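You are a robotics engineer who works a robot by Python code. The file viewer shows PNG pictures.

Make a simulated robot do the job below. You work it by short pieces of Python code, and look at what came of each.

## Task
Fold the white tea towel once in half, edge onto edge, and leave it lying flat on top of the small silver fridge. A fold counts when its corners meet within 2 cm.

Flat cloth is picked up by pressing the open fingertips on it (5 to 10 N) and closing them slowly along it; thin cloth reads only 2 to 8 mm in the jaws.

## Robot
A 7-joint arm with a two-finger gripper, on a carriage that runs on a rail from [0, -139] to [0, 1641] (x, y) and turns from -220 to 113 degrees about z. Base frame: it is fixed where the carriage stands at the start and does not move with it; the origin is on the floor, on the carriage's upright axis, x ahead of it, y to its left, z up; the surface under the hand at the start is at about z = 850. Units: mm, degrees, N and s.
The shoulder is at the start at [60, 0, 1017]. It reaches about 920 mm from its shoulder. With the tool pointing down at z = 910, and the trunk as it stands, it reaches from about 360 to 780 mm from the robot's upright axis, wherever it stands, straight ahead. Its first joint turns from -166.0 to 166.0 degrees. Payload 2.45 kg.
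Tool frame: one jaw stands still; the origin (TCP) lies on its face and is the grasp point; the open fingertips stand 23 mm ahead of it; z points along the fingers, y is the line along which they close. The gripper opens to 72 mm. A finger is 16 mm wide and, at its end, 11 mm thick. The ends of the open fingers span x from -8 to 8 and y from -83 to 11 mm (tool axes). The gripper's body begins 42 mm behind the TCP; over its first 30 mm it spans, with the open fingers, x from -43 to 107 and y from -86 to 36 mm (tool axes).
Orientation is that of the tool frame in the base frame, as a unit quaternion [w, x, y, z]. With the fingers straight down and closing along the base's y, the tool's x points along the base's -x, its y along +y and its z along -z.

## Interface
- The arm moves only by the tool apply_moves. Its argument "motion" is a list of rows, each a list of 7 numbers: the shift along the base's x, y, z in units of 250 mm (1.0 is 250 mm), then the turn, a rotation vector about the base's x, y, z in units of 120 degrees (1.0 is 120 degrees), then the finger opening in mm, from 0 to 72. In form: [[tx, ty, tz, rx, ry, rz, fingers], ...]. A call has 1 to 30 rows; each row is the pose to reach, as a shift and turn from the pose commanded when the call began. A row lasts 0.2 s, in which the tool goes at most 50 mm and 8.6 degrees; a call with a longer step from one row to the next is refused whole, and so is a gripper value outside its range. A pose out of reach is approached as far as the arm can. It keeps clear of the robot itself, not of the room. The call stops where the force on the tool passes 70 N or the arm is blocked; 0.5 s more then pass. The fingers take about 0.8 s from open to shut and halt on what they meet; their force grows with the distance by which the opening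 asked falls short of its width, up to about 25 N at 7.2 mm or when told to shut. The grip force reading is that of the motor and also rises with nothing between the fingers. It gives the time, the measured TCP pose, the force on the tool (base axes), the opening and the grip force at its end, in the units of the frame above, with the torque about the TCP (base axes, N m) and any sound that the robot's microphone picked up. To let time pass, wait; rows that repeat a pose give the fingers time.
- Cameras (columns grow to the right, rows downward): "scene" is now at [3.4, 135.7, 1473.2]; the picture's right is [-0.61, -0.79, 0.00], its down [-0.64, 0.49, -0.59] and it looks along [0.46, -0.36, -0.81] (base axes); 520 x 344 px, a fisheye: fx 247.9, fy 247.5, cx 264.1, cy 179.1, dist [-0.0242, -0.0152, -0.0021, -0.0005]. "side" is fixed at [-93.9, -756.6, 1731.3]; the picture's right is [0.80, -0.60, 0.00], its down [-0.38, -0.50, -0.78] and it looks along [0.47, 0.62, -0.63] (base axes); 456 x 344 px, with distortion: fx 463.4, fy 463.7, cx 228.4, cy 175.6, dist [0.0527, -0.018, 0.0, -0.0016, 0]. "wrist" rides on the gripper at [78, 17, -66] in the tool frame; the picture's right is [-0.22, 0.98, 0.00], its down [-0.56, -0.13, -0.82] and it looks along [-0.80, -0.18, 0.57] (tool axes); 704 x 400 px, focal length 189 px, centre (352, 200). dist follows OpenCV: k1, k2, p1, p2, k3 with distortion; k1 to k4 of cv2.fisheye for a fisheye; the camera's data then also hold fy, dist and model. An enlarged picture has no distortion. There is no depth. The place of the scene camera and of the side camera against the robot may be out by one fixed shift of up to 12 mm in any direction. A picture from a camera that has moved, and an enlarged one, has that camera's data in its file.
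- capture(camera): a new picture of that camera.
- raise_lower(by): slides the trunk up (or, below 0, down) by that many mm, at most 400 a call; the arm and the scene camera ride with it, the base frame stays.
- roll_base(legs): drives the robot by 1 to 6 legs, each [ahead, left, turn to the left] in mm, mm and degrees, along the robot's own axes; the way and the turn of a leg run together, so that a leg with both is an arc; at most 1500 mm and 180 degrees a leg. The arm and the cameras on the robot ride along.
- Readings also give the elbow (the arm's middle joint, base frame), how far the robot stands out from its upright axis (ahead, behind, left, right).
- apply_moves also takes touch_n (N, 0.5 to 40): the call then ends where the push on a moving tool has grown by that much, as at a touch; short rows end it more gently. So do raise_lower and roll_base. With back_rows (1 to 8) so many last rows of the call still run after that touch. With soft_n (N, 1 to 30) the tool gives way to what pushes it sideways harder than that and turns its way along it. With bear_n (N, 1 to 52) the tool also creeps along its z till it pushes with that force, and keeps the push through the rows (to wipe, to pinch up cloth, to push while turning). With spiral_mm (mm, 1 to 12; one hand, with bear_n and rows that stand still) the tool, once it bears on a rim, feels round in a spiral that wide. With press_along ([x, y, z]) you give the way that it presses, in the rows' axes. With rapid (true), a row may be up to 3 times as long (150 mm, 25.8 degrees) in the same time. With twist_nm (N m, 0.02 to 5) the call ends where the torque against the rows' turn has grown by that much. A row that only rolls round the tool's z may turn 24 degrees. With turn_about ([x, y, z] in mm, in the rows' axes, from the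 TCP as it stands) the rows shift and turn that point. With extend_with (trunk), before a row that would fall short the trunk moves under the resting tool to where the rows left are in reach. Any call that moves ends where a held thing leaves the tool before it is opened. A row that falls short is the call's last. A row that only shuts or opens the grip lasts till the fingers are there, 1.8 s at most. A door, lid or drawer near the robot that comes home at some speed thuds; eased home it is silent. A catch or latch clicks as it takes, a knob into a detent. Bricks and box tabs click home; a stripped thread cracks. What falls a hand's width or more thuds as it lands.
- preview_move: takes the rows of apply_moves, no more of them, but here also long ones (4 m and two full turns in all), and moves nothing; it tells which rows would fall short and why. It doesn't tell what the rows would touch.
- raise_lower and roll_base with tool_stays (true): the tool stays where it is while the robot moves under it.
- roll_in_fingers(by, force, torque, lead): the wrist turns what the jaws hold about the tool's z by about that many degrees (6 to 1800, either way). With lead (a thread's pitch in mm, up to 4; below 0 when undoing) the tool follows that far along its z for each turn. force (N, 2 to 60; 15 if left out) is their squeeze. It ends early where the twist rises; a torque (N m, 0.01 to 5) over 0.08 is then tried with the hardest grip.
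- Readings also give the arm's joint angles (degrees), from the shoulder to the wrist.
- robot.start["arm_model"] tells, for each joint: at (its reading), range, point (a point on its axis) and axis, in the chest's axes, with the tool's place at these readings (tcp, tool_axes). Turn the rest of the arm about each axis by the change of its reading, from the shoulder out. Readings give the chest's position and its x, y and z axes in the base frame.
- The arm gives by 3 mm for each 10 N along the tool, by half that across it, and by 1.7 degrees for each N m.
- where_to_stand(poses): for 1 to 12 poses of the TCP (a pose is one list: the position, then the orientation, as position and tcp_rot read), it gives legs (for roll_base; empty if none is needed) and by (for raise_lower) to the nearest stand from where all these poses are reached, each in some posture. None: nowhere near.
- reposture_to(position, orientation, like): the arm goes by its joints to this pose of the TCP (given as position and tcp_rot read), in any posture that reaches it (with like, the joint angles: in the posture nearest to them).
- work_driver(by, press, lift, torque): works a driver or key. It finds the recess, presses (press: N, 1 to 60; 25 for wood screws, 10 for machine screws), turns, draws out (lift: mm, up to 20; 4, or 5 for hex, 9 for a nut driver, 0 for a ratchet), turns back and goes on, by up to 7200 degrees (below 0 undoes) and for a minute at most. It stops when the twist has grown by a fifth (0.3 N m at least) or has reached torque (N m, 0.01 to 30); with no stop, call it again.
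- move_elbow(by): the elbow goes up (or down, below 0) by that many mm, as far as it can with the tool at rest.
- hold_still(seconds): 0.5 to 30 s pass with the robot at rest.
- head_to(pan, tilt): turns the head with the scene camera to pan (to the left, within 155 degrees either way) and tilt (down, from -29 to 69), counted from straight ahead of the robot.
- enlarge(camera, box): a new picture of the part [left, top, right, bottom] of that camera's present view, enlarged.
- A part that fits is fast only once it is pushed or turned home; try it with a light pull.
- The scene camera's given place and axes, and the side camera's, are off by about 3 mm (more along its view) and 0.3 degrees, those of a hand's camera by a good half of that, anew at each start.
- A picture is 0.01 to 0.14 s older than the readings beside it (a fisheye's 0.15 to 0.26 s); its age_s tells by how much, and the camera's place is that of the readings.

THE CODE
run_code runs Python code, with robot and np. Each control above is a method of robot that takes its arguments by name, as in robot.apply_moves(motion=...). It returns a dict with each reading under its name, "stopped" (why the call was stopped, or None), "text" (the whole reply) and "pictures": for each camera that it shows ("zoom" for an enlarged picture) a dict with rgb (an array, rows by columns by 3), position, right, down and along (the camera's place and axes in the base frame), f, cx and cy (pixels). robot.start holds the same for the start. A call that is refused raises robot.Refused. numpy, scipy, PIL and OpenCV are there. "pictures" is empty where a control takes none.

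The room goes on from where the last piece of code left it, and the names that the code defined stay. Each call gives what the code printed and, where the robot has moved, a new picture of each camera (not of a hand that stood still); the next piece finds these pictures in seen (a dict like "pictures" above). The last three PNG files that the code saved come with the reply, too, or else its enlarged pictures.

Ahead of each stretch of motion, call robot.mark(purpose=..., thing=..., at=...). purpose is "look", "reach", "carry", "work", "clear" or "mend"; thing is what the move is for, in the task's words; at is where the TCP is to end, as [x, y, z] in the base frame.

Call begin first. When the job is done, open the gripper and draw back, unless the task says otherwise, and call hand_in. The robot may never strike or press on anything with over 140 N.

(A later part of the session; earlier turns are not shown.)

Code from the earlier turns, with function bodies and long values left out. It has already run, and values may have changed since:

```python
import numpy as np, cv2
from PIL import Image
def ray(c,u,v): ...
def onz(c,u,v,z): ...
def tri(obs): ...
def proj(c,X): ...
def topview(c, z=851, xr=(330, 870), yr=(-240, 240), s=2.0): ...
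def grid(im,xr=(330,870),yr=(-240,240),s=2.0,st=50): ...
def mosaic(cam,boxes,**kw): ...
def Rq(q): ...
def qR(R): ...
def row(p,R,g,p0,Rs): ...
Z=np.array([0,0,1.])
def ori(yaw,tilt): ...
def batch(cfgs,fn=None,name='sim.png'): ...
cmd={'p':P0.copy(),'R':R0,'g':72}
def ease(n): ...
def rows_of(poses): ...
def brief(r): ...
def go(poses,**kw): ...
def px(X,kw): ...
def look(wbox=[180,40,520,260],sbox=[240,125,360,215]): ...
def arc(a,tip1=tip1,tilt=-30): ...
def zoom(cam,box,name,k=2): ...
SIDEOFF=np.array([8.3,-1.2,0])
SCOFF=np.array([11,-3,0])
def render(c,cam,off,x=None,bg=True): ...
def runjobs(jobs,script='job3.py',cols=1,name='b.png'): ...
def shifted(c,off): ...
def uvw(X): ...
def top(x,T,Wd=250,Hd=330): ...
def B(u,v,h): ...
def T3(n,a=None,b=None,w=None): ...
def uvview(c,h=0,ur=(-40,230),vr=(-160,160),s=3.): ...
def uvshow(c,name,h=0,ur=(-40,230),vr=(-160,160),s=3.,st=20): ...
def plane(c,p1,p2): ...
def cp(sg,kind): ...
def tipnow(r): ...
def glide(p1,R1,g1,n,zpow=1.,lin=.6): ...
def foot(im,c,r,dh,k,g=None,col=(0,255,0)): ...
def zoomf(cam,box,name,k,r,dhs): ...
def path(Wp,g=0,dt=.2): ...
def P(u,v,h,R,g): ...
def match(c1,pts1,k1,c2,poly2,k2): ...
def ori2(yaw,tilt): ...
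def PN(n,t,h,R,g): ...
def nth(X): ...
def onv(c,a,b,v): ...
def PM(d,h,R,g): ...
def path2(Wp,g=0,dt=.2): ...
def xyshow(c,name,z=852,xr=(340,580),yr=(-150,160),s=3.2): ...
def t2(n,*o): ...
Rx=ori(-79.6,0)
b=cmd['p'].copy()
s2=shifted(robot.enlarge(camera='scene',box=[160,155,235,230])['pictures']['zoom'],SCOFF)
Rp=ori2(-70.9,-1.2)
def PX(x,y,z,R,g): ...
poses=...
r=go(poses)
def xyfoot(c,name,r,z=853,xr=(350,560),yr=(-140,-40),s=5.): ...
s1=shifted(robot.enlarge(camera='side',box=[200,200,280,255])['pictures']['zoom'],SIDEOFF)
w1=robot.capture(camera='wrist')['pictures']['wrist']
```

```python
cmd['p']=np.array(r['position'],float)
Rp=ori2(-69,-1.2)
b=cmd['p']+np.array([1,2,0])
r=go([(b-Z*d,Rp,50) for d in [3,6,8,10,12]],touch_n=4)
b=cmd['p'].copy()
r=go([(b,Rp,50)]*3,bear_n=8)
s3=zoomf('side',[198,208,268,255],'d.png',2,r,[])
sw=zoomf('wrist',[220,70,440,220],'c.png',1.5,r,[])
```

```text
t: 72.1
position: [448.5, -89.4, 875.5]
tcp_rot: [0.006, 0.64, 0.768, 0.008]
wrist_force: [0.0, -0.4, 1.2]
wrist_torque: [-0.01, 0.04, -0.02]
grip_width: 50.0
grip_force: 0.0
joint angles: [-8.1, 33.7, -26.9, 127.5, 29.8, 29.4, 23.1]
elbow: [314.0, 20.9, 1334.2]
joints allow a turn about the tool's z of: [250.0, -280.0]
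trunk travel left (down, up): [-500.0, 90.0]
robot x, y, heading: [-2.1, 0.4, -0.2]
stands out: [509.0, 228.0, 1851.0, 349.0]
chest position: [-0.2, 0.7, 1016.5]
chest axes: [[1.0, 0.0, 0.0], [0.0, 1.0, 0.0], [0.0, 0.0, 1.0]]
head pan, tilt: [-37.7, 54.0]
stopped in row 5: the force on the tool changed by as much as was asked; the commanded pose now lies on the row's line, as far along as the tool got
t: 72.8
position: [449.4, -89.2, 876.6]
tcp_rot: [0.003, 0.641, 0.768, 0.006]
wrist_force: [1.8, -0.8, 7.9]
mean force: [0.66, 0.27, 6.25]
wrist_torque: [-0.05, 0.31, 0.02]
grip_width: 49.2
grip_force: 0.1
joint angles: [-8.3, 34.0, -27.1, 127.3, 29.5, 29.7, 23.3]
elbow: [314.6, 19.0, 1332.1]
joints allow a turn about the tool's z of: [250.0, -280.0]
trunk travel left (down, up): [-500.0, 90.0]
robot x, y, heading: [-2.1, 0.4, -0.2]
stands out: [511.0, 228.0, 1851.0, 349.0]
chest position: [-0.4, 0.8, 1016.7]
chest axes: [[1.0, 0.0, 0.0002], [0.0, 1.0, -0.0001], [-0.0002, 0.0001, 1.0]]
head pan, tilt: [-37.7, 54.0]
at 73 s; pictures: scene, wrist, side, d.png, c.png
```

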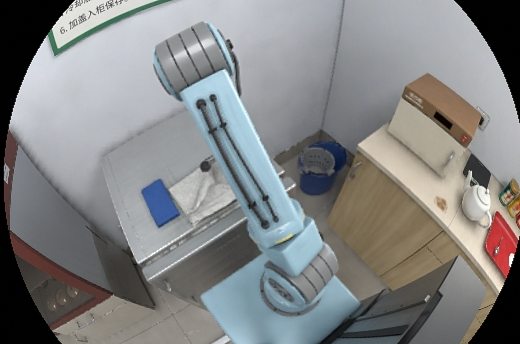

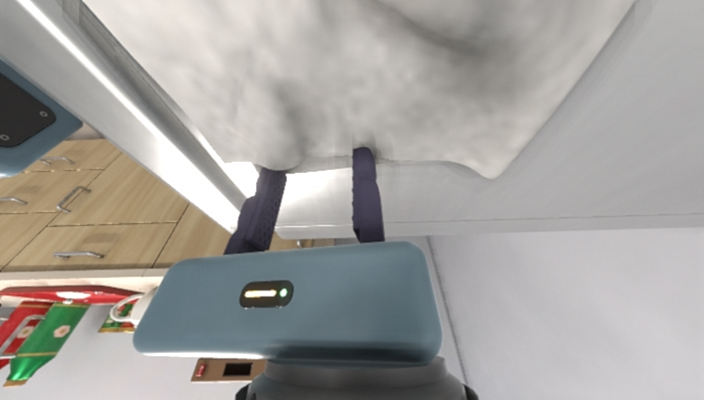

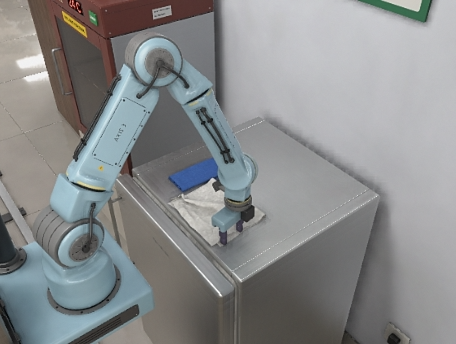

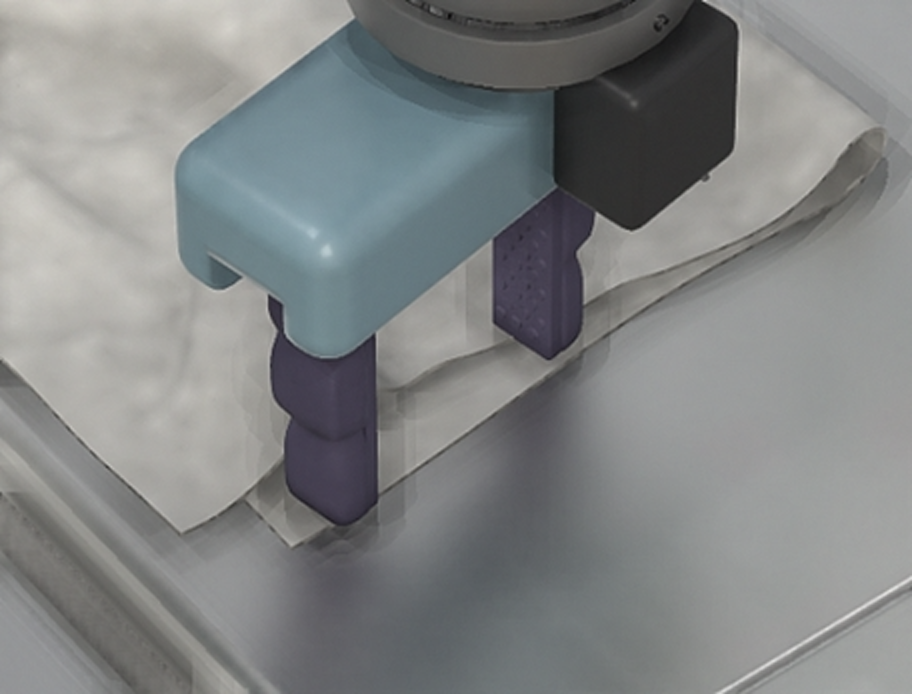

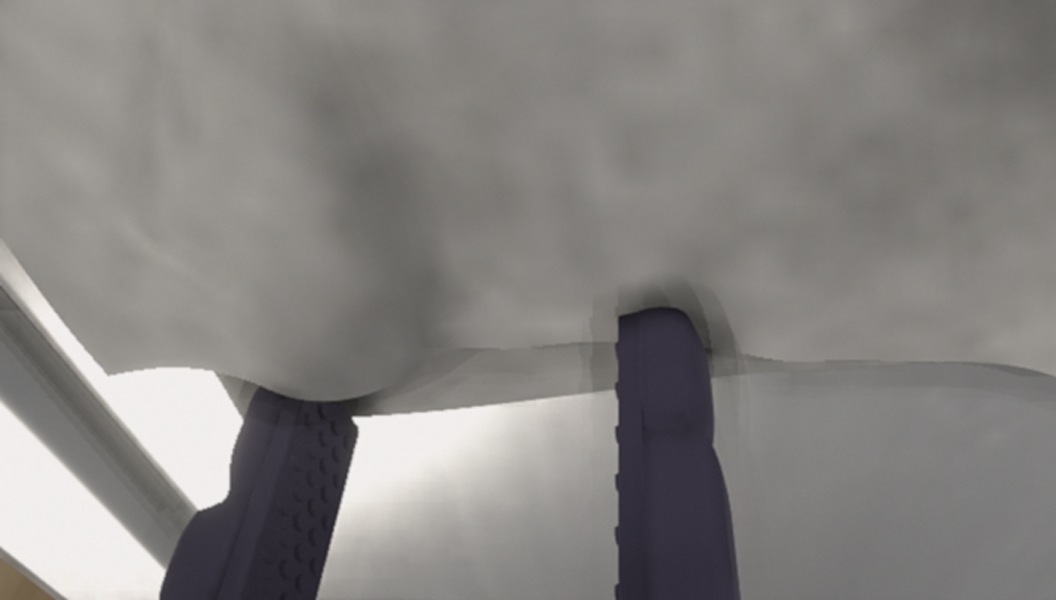

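```python
b=cmd['p'].copy();Rp=ori2(-69,-0.95);ydir=Rp.apply([0,1,0]);ydir[2]=0
robot.mark(purpose='work',thing='right edge of the white tea towel',at=[float(v) for v in b+ydir*18])
r=go([(b+ydir*d,Rp,g) for d,g in [(0,50),(3.6,50),(7.2,53.6),(10.8,57.2),(14.4,60.8),(18,64.4),(18,68),(18,68)]],bear_n=8)
s3=zoomf('side',[198,203,278,255],'d.png',2,r,[])
s1=shifted(robot.enlarge(camera='side',box=[200,200,280,255])['pictures']['zoom'],SIDEOFF)
w1=robot.capture(camera='wrist')['pictures']['wrist']
Image.fromarray(np.hstack([xyfoot(s1,'',r,xr=(350,580)),xyfoot(w1,'',r,xr=(350,580))])).save('v1.png')
```

```text
t: 74.6
position: [466.9, -86.3, 876.0]
tcp_rot: [0.002, 0.639, 0.77, 0.005]
wrist_force: [-0.1, -1.3, 9.8]
mean force: [0.0, 0.26, 8.9]
wrist_torque: [-0.08, 0.5, 0.05]
grip_width: 67.6
grip_force: 0.0
joint angles: [-9.8, 35.5, -28.0, 124.1, 27.9, 32.3, 25.0]
elbow: [322.7, 25.5, 1326.3]
joints allow a turn about the tool's z of: [250.0, -280.0]
trunk travel left (down, up): [-500.0, 90.0]
robot x, y, heading: [-2.1, 0.4, -0.2]
stands out: [529.0, 228.0, 1851.0, 349.0]
chest position: [-0.5, 0.8, 1016.6]
chest axes: [[1.0, 0.0, 0.0003], [0.0, 1.0, -0.0001], [-0.0003, 0.0001, 1.0]]
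head pan, tilt: [-37.7, 54.0]
at 75 s; pictures: scene, wrist, side, d.png, v1.png
```

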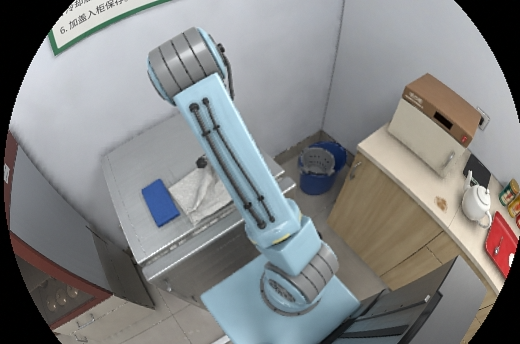

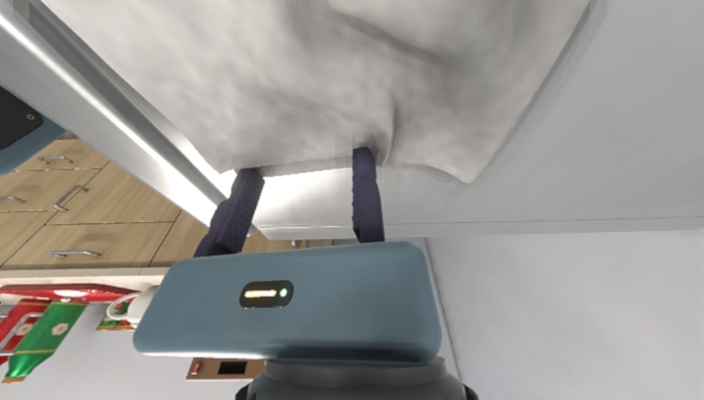

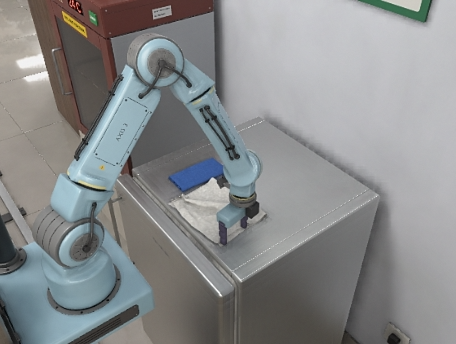

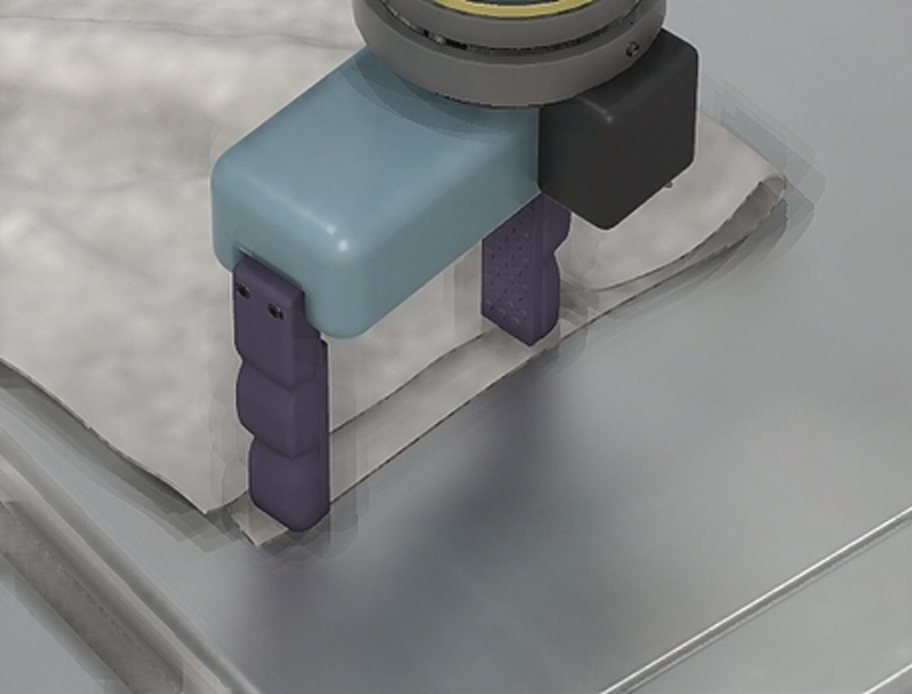

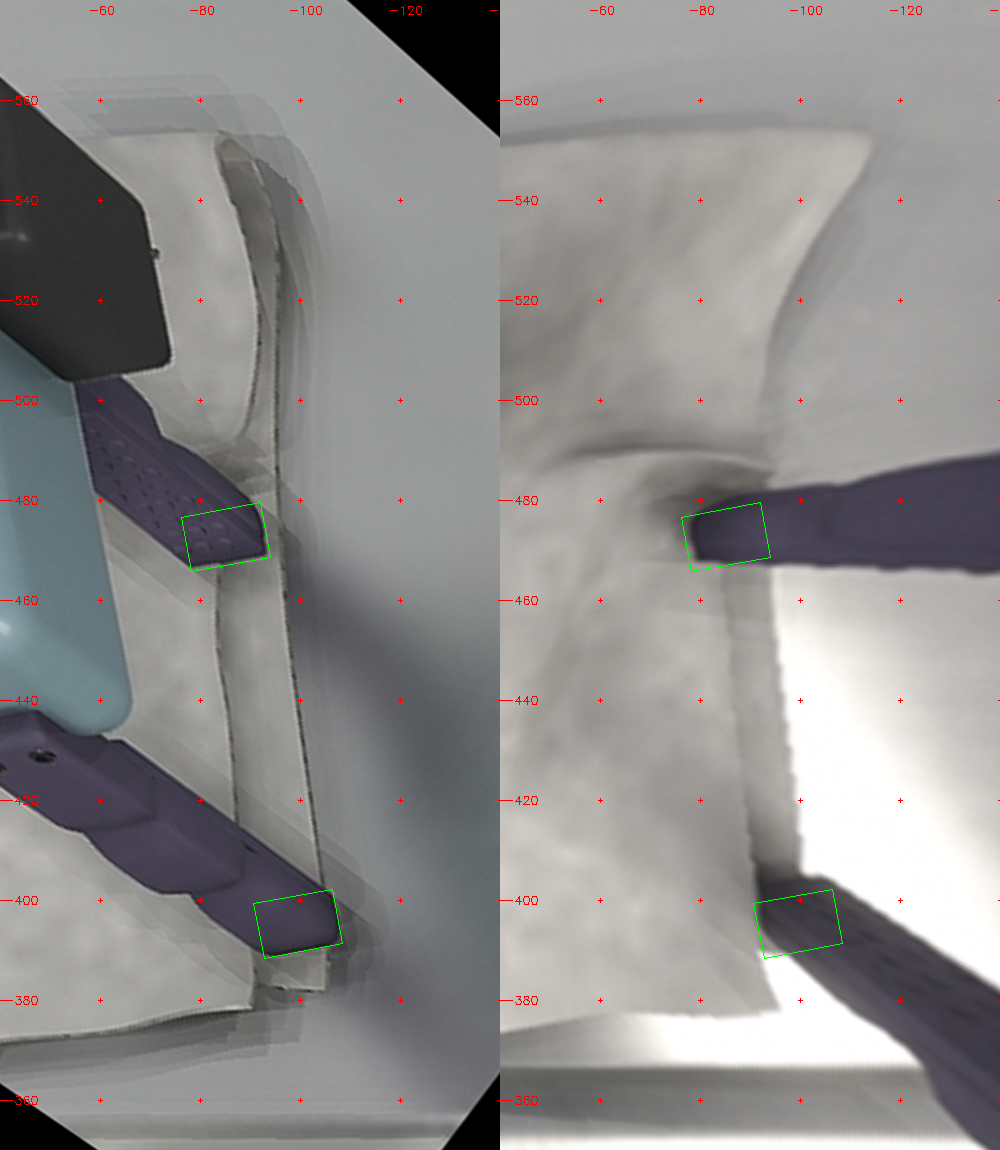

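```python
cmd['p']=np.array(r['position'],float)
Rl=ori2(-74.8,0)
poses=[PX(467,-86.3,862,Rp,68),PX(465,-78,882,Rp,68),PX(459,-48,902,ori2(-70,-.5),62),PX(451,-6,912,ori2(-71.5,0),54),PX(442,38,912,ori2(-73,0),46),PX(435,74,903,ori2(-74,0),39),PX(431,95,890,Rl,35),PX(430,100,882,Rl,35)]
print(robot.preview_move(motion=rows_of(poses))['text'])
robot.mark(purpose='reach',thing='left edge of the white tea towel',at=[430,100,877])
r=go(poses)
s1=shifted(robot.enlarge(camera='side',box=[160,165,290,260])['pictures']['zoom'],SIDEOFF)
w1=robot.capture(camera='wrist')['pictures']['wrist']
Image.fromarray(np.hstack([xyfoot(s1,'',r,xr=(340,580),yr=(-130,140),s=3.),xyfoot(w1,'',r,xr=(340,580),yr=(-130,140),s=3.)])).save('v1.png')
s3=zoomf('side',[162,175,222,220],'d.png',2,r,[0,tipnow(r)[2]-854])
sw=zoomf('wrist',[220,40,440,190],'c.png',1.5,r,[0,tipnow(r)[2]-854])
```

```text
every row is in reach
t: 76.7
position: [430.0, 100.0, 901.2]
tcp_rot: [0.002, 0.676, 0.737, -0.001]
wrist_force: [-0.9, 0.0, 0.0]
wrist_torque: [0.01, 0.0, -0.01]
grip_width: 34.6
grip_force: 0.1
joint angles: [-42.7, 30.7, -34.3, 129.2, 26.4, 34.1, 57.0]
elbow: [249.4, 144.7, 1349.9]
joints allow a turn about the tool's z of: [220.0, -310.0]
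trunk travel left (down, up): [-500.0, 90.0]
robot x, y, heading: [-2.1, 0.4, -0.2]
stands out: [490.0, 228.0, 1851.0, 349.0]
chest position: [-0.3, 0.7, 1016.5]
chest axes: [[1.0, 0.0, 0.0001], [0.0, 1.0, 0.0], [-0.0001, 0.0, 1.0]]
head pan, tilt: [-37.7, 54.0]
at 77 s; pictures: scene, wrist, side, v1.png, d.png, c.png
```

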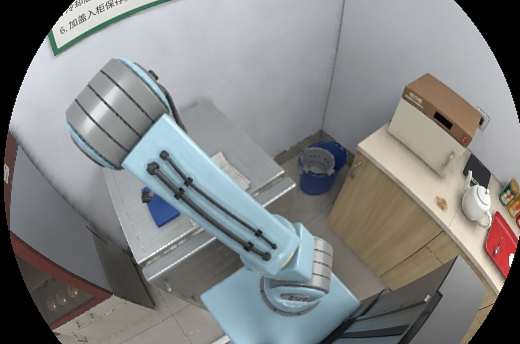

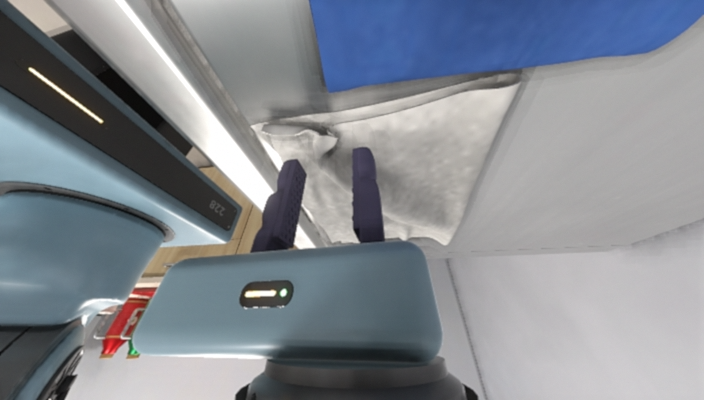

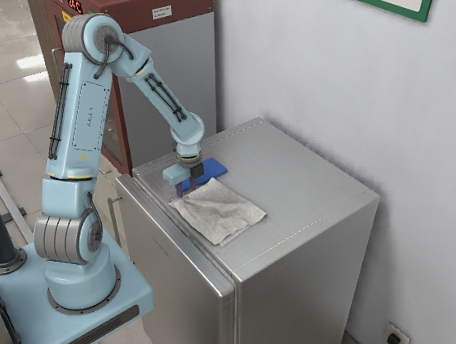

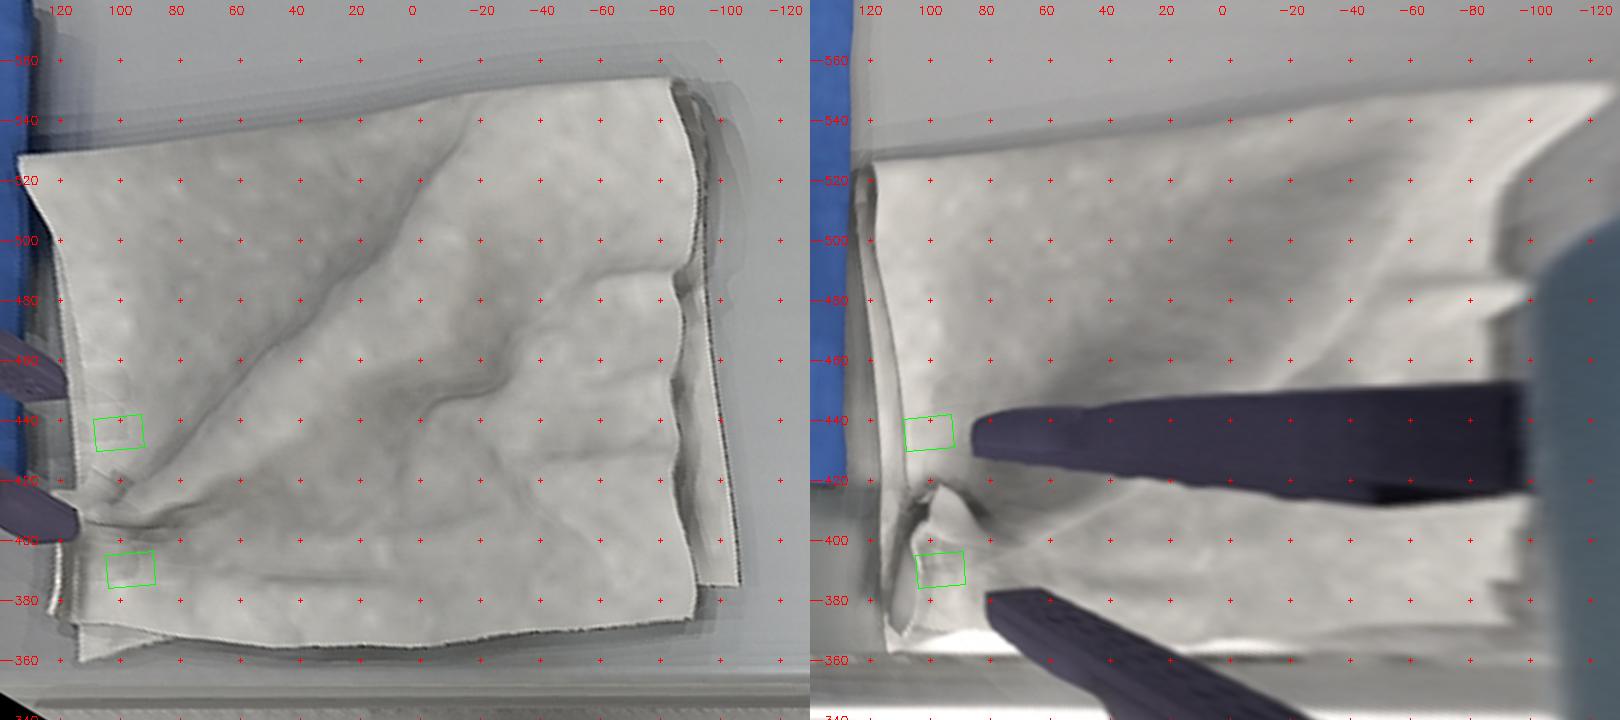

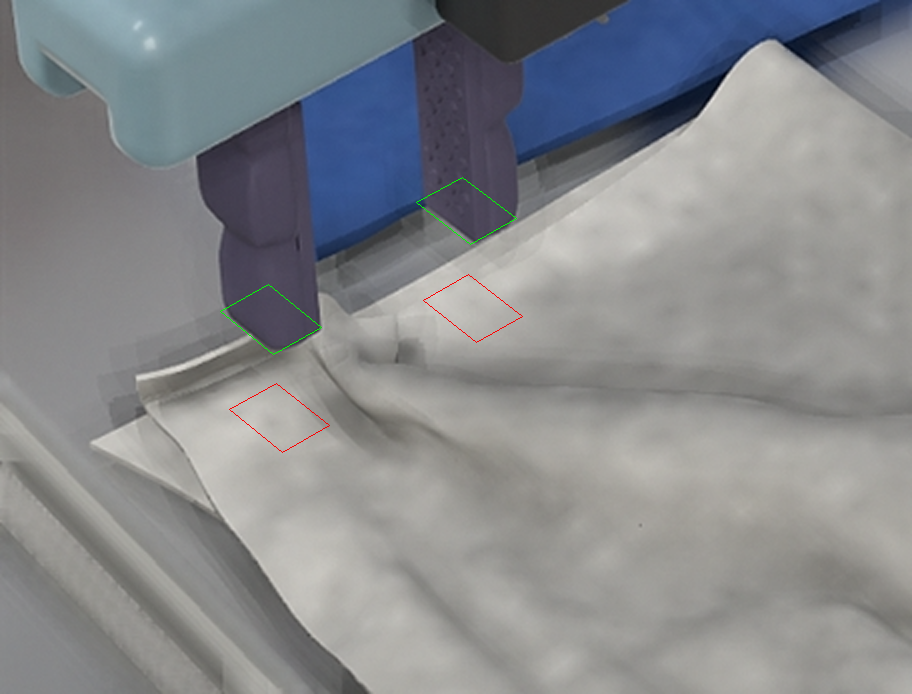

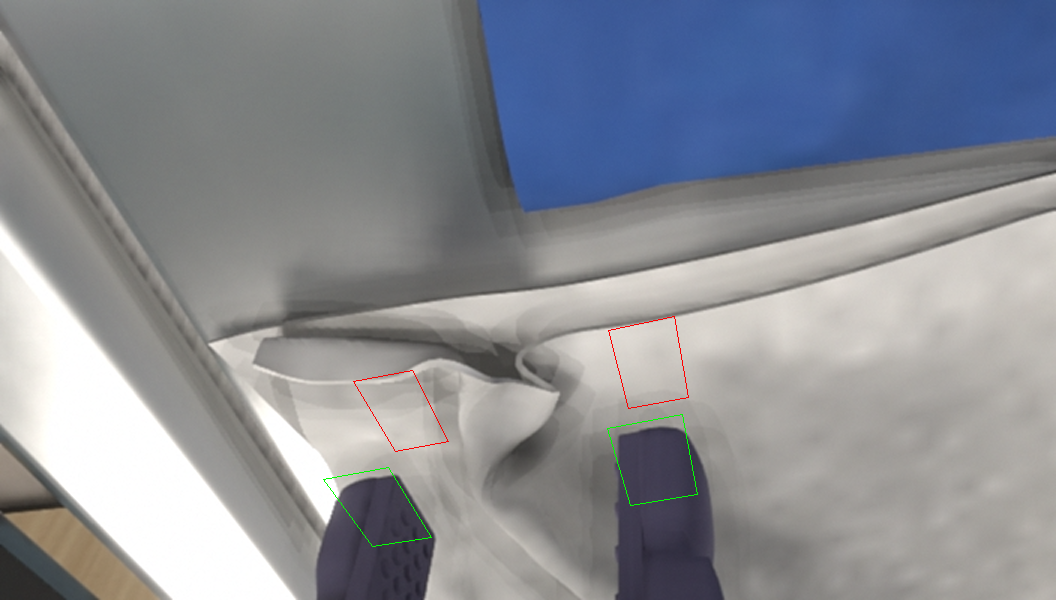

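```python
cmd['p']=np.array(r['position'],float)
Rl=ori2(-74.8,-0.25)
b=cmd['p']+np.array([-1,0.5,0])
r=go([(b-Z*d,Rl,35) for d in [5,10,15,19,22,24,26]],touch_n=4)
b=cmd['p'].copy()
r=go([(b,Rl,35)]*3,bear_n=8)
sw=zoomf('wrist',[220,70,440,220],'c.png',1.5,r,[])
```

```text
t: 78.4
position: [428.3, 100.9, 875.9]
tcp_rot: [0.0, 0.675, 0.738, 0.001]
wrist_force: [-0.1, -0.5, 2.2]
wrist_torque: [0.04, 0.04, -0.02]
grip_width: 34.6
grip_force: 0.0
joint angles: [-38.9, 33.3, -29.5, 130.2, 32.5, 29.1, 54.0]
elbow: [264.8, 143.1, 1337.9]
joints allow a turn about the tool's z of: [220.0, -320.0]
trunk travel left (down, up): [-500.0, 90.0]
robot x, y, heading: [-2.1, 0.4, -0.2]
stands out: [490.0, 228.0, 1851.0, 349.0]
chest position: [-0.2, 0.7, 1016.6]
chest axes: [[1.0, 0.0, 0.0], [0.0, 1.0, 0.0], [0.0, 0.0, 1.0]]
head pan, tilt: [-37.7, 54.0]
t: 79.2
position: [428.3, 100.8, 875.4]
tcp_rot: [0.0, 0.676, 0.737, 0.002]
wrist_force: [0.2, -0.1, 9.1]
mean force: [-0.2, -0.45, 6.1]
wrist_torque: [0.03, 0.11, 0.0]
grip_width: 34.6
grip_force: 0.1
joint angles: [-38.7, 33.4, -29.4, 130.1, 32.6, 29.2, 53.9]
elbow: [268.8, 142.4, 1338.9]
joints allow a turn about the tool's z of: [220.0, -320.0]
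trunk travel left (down, up): [-500.0, 90.0]
robot x, y, heading: [-2.1, 0.4, -0.2]
stands out: [490.0, 228.0, 1851.0, 349.0]
chest position: [-0.5, 0.6, 1016.7]
chest axes: [[1.0, 0.0, 0.0003], [0.0, 1.0, 0.0001], [-0.0003, -0.0001, 1.0]]
head pan, tilt: [-37.7, 54.0]
at 79 s; pictures: scene, wrist, side, c.png
```

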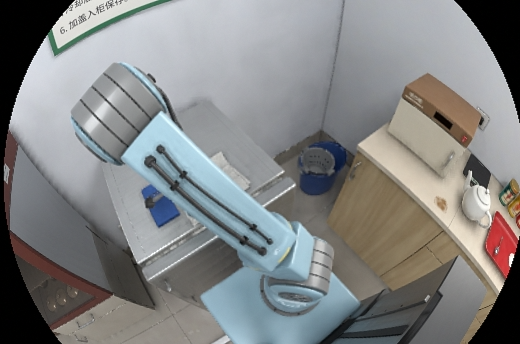

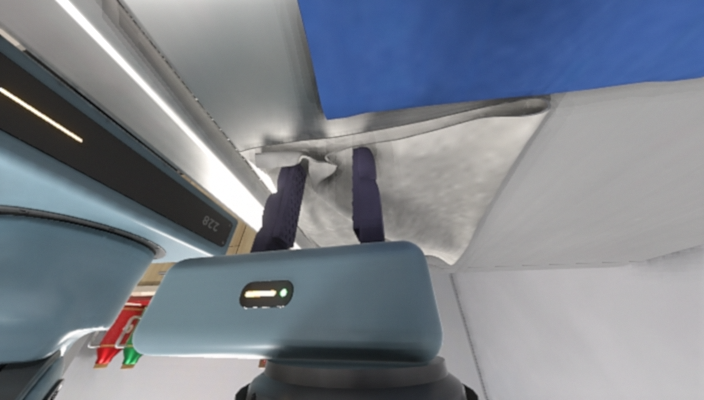

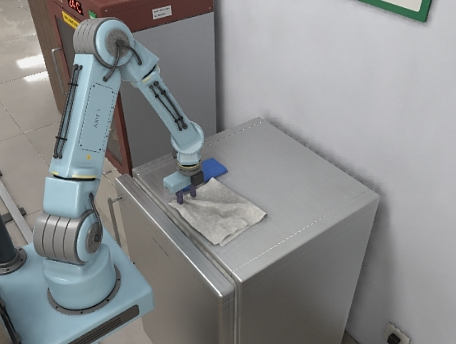

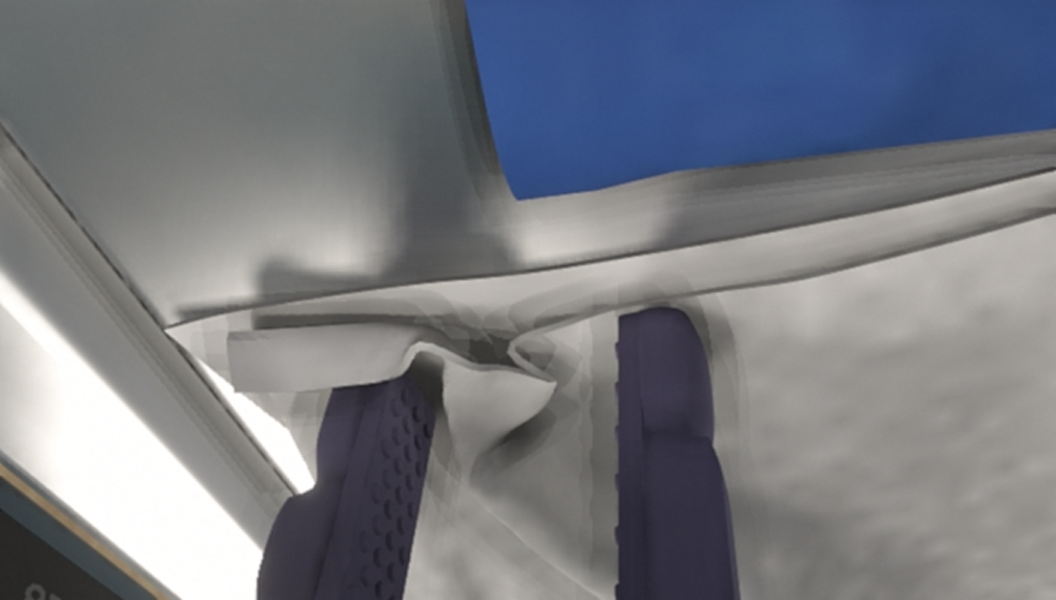

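```python
import inspect
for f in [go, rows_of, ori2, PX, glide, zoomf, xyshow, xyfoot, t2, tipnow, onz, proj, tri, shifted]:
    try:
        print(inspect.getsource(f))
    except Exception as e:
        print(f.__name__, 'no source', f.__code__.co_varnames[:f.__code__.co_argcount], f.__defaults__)
print(cmd)
r0=robot.capture(camera='wrist')
print(r0['text'])
from PIL import Image
Image.fromarray(r0['pictures']['wrist']['rgb']).resize((1408,800),Image.LANCZOS).save('w.png')
cs=zoomf('side',[160,165,290,260],'s.png')
```

```text
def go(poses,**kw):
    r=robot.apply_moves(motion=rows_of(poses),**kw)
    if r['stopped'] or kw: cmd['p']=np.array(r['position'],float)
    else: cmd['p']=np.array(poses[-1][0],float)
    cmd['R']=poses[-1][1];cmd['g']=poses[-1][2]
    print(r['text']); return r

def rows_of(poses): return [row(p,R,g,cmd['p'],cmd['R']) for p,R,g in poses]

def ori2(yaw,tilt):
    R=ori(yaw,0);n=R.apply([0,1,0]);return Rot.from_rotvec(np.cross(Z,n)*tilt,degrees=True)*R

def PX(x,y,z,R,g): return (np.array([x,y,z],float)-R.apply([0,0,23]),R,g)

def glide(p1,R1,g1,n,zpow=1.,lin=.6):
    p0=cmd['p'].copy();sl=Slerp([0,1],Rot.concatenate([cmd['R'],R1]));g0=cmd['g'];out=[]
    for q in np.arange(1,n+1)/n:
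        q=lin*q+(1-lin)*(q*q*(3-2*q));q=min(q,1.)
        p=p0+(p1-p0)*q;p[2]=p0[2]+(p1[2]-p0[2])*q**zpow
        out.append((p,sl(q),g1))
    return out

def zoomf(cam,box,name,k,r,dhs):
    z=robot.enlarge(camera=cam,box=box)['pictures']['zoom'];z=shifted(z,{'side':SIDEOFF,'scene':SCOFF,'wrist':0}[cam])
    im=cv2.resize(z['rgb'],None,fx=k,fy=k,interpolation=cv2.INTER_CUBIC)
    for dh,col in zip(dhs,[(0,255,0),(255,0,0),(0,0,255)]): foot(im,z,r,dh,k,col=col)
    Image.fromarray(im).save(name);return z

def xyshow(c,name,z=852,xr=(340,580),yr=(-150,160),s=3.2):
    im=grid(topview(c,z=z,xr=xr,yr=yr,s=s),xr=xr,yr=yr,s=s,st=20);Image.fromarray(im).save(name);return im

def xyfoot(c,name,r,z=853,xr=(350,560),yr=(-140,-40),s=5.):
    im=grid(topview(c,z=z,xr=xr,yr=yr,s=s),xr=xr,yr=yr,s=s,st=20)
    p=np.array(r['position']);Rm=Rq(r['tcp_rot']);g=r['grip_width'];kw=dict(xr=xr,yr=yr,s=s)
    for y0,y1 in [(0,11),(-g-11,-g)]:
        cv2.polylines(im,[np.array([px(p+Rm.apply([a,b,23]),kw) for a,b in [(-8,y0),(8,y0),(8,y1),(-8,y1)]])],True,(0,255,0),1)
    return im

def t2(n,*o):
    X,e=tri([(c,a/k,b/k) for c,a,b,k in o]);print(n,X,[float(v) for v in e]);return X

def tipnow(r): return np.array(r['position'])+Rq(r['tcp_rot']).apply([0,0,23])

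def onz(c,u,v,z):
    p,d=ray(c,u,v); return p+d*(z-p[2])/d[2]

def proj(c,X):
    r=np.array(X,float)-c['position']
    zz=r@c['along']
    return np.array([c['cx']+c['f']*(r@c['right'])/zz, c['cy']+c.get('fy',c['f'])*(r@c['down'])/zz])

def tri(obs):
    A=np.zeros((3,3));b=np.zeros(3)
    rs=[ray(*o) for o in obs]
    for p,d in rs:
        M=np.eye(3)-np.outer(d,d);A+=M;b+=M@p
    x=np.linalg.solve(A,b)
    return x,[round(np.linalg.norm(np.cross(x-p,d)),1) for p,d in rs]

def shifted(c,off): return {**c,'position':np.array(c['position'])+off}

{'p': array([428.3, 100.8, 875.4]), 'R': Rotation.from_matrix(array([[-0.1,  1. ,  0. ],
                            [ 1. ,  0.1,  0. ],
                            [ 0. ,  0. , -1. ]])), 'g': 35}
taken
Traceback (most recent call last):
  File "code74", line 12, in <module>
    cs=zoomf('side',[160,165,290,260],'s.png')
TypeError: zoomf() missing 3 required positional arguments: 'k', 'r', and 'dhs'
at 79 s; pictures: w.png
```

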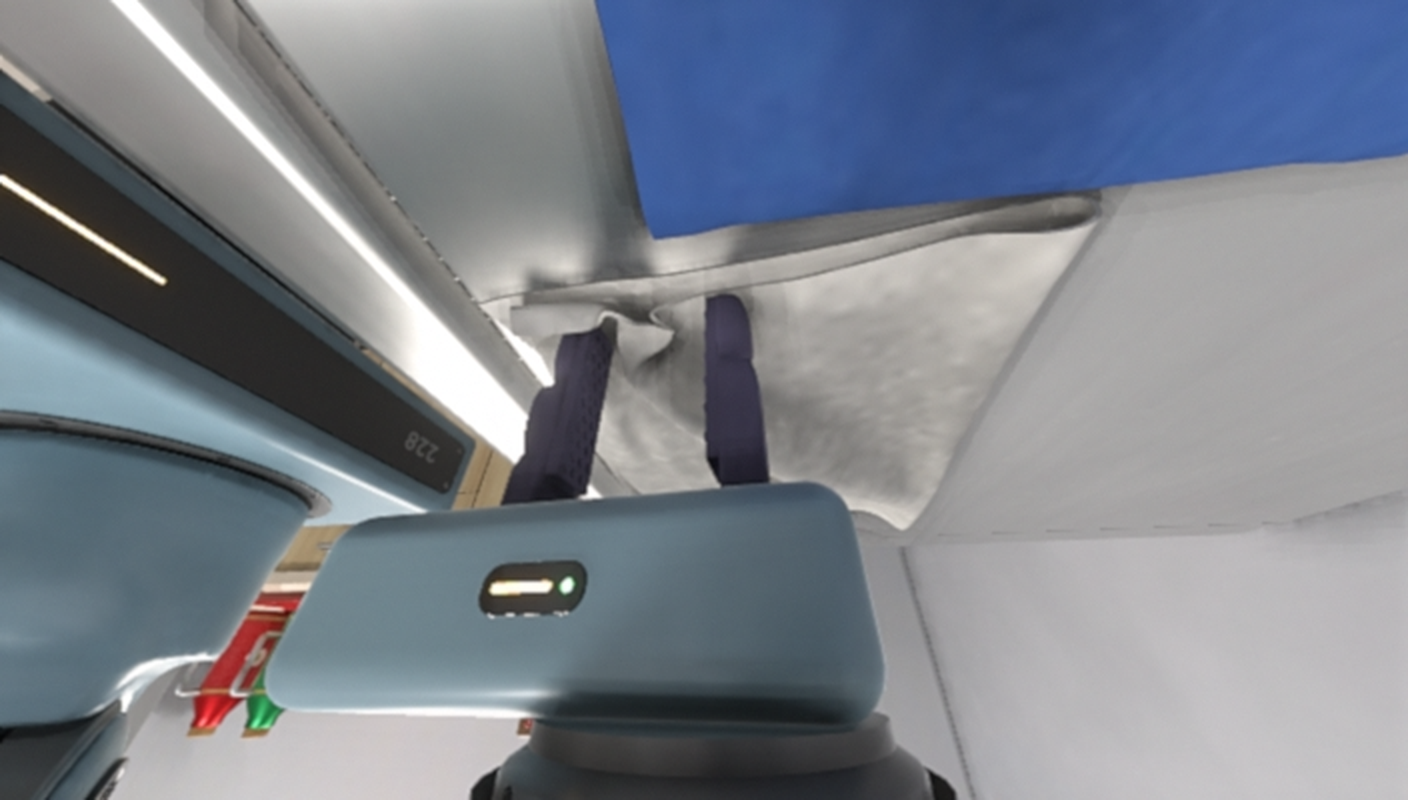

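```python
def zz(cam,box,name=None,k=1):
    z=robot.enlarge(camera=cam,box=box)['pictures']['zoom'];z=shifted(z,{'side':SIDEOFF,'scene':SCOFF,'wrist':0}[cam])
    if name:
        Image.fromarray(cv2.resize(z['rgb'],None,fx=k,fy=k,interpolation=cv2.INTER_CUBIC)).save(name)
    return z
cs=zz('side',[160,165,290,260],'s.png',2)
cw=zz('wrist',[220,90,420,210],'w.png',2)
print(cs['rgb'].shape,cw['rgb'].shape)
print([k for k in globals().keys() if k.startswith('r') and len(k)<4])
print(r['text'] if 'r' in globals() else None)
```

```text
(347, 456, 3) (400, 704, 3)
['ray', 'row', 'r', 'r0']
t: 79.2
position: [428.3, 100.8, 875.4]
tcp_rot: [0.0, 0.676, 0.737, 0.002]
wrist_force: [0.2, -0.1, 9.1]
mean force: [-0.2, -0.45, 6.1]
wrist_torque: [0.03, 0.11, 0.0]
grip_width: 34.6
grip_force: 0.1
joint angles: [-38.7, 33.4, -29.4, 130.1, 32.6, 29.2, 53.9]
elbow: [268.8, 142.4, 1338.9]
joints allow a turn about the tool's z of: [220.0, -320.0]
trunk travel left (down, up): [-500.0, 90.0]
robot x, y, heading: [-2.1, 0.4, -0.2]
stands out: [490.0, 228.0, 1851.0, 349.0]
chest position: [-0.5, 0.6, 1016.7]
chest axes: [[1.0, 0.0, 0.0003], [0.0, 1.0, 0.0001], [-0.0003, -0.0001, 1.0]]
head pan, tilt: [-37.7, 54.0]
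at 79 s; pictures: s.png, w.png
```

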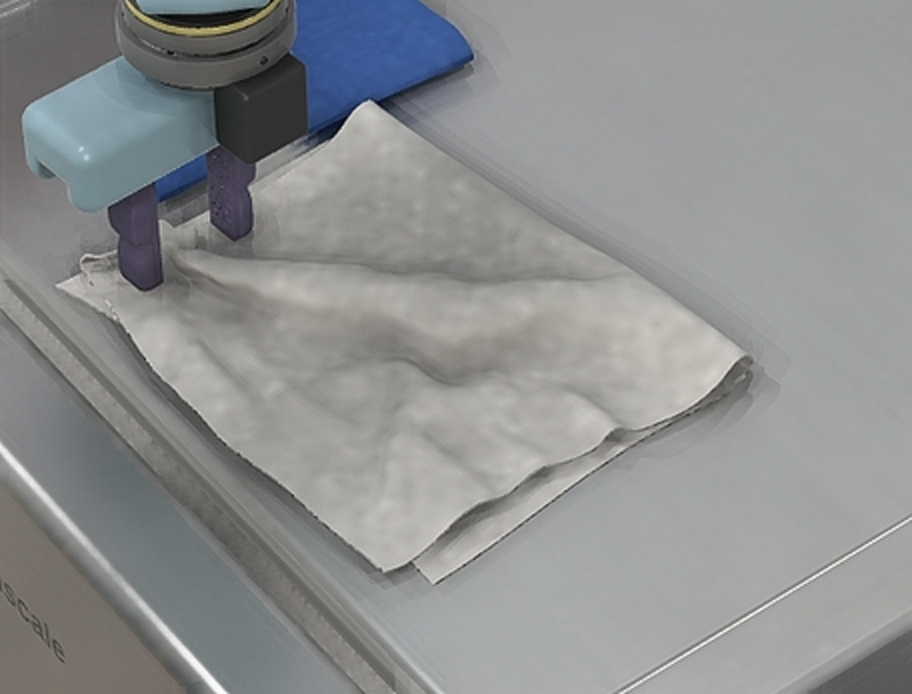

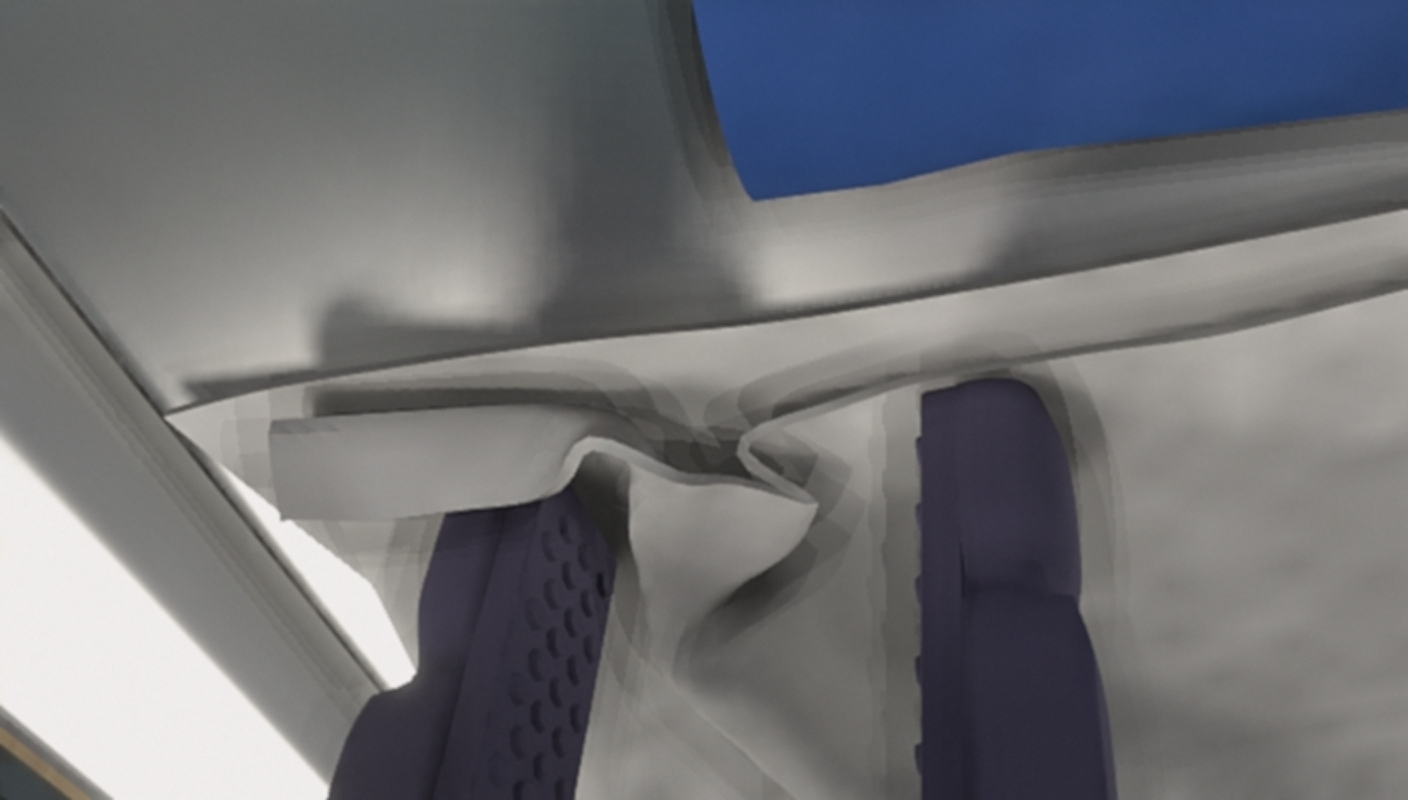

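```python
b=cmd['p'].copy();ydir=ori2(-74.8,0).apply([0,1,0]);ydir[2]=0
robot.mark(purpose='work',thing='left edge of the white tea towel',at=[float(v) for v in b+ydir*18.5])
steps=[(0,35,-.45),(3.7,35,-.52),(7.4,38.7,-.56),(11.1,42.4,-.6),(14.8,46.1,-.63),(18.5,49.8,-.66),(18.5,53.5,-.66),(18.5,53.5,-.66)]
r=go([(b+ydir*d,ori2(-74.8,t),g) for d,g,t in steps],bear_n=8)
cs=zz('side',[160,165,290,260],'s.png',2)
cw=zz('wrist',[200,90,440,230],'w.png',2)
```

```text
t: 81.2
position: [448.7, 102.3, 875.8]
tcp_rot: [0.003, 0.678, 0.735, 0.001]
wrist_force: [1.1, -0.3, 7.8]
mean force: [0.42, 0.34, 7.76]
wrist_torque: [0.02, 0.29, -0.03]
grip_width: 53.2
grip_force: 0.0
joint angles: [-38.9, 35.0, -30.6, 126.7, 30.8, 31.6, 54.9]
elbow: [276.9, 146.5, 1331.3]
joints allow a turn about the tool's z of: [220.0, -320.0]
trunk travel left (down, up): [-500.0, 90.0]
robot x, y, heading: [-2.1, 0.4, -0.2]
stands out: [508.0, 228.0, 1851.0, 349.0]
chest position: [-0.5, 0.6, 1016.6]
chest axes: [[1.0, 0.0, 0.0003], [0.0, 1.0, 0.0001], [-0.0003, -0.0001, 1.0]]
head pan, tilt: [-37.7, 54.0]
at 81 s; pictures: scene, wrist, side, s.png, w.png
```

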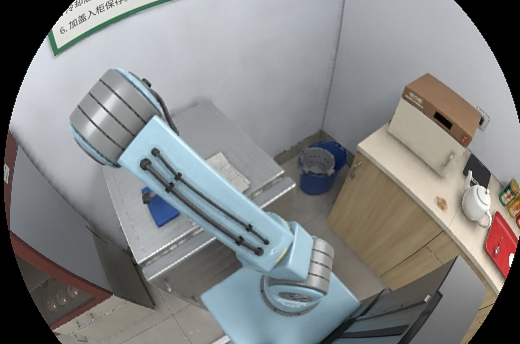

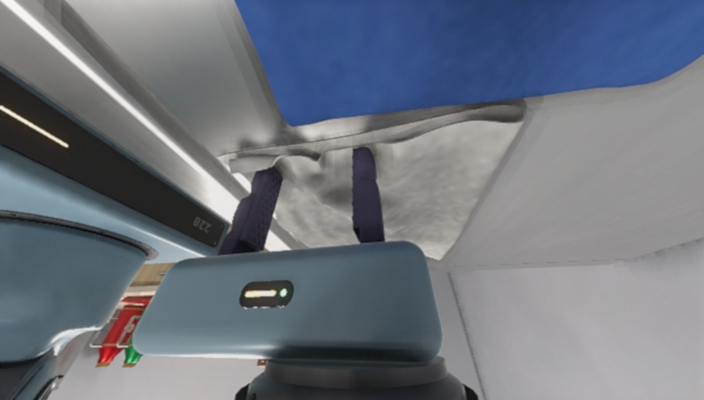

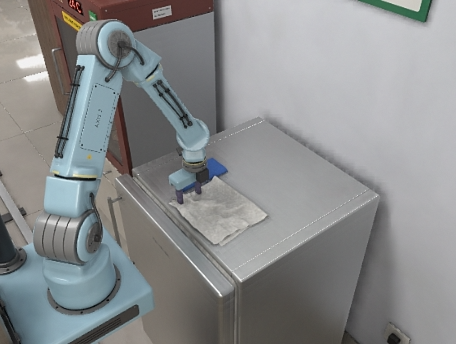

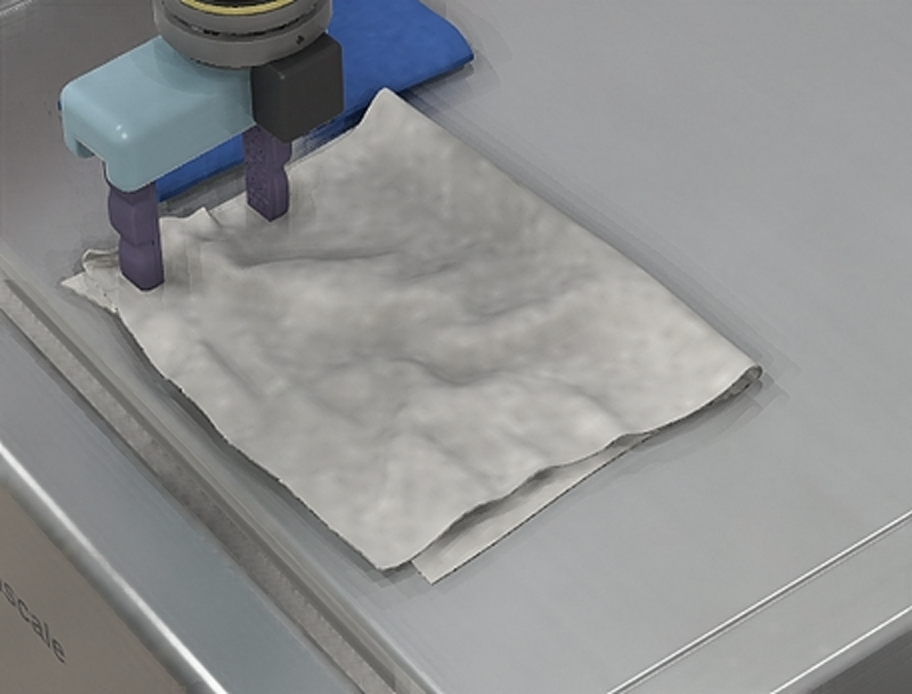

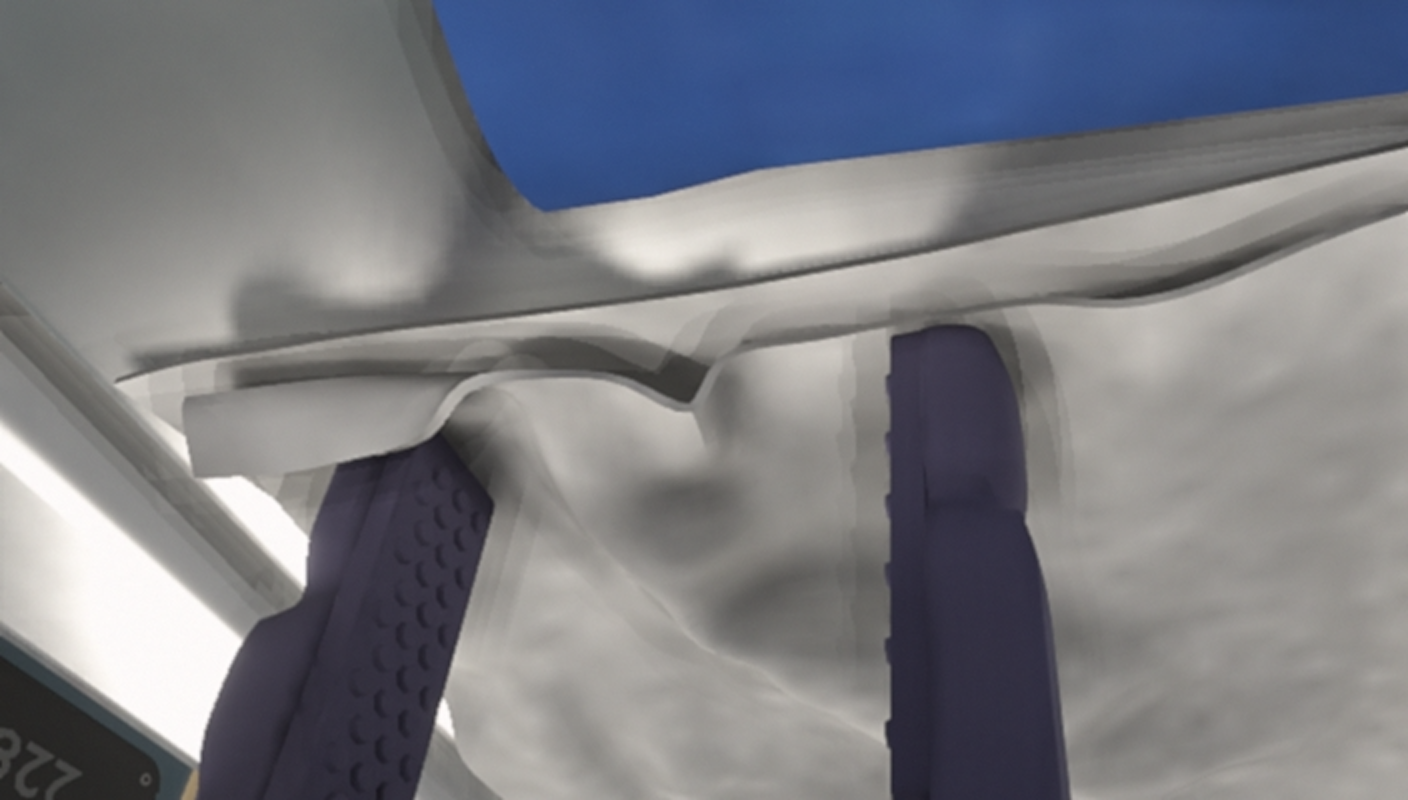

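```python
b=cmd['p'].copy()
robot.mark(purpose='work',thing='left edge of the white tea towel',at=[float(v) for v in b+ydir*16])
steps=[(0,53.5,-.68),(4,53.5,-.7),(9,57.3,-.73),(13.5,61.1,-.76),(16,64.9,-.78),(16,64.9,-.78)]
r=go([(b+ydir*d,ori2(-74.8,t),g) for d,g,t in steps],bear_n=8)
cs=zz('side',[160,165,290,260],'s.png',2)
cw=zz('wrist',[190,70,540,270],'w.png',2)
```

```text
t: 82.8
position: [463.2, 103.2, 876.2]
tcp_rot: [0.001, 0.678, 0.735, 0.002]
wrist_force: [-2.3, -0.1, 6.4]
wrist_torque: [0.01, 0.35, 0.0]
grip_width: 65.3
grip_force: 0.5
joint angles: [-38.2, 36.3, -30.7, 123.9, 29.7, 33.8, 54.8]
elbow: [283.7, 149.4, 1325.9]
joints allow a turn about the tool's z of: [210.0, -310.0]
trunk travel left (down, up): [-500.0, 90.0]
robot x, y, heading: [-2.1, 0.4, -0.2]
stands out: [523.0, 228.0, 1851.0, 349.0]
chest position: [-0.5, 0.6, 1016.5]
chest axes: [[1.0, 0.0, 0.0004], [0.0, 1.0, 0.0001], [-0.0004, -0.0001, 1.0]]
head pan, tilt: [-37.7, 54.0]
at 83 s; pictures: scene, wrist, side, s.png, w.png
```

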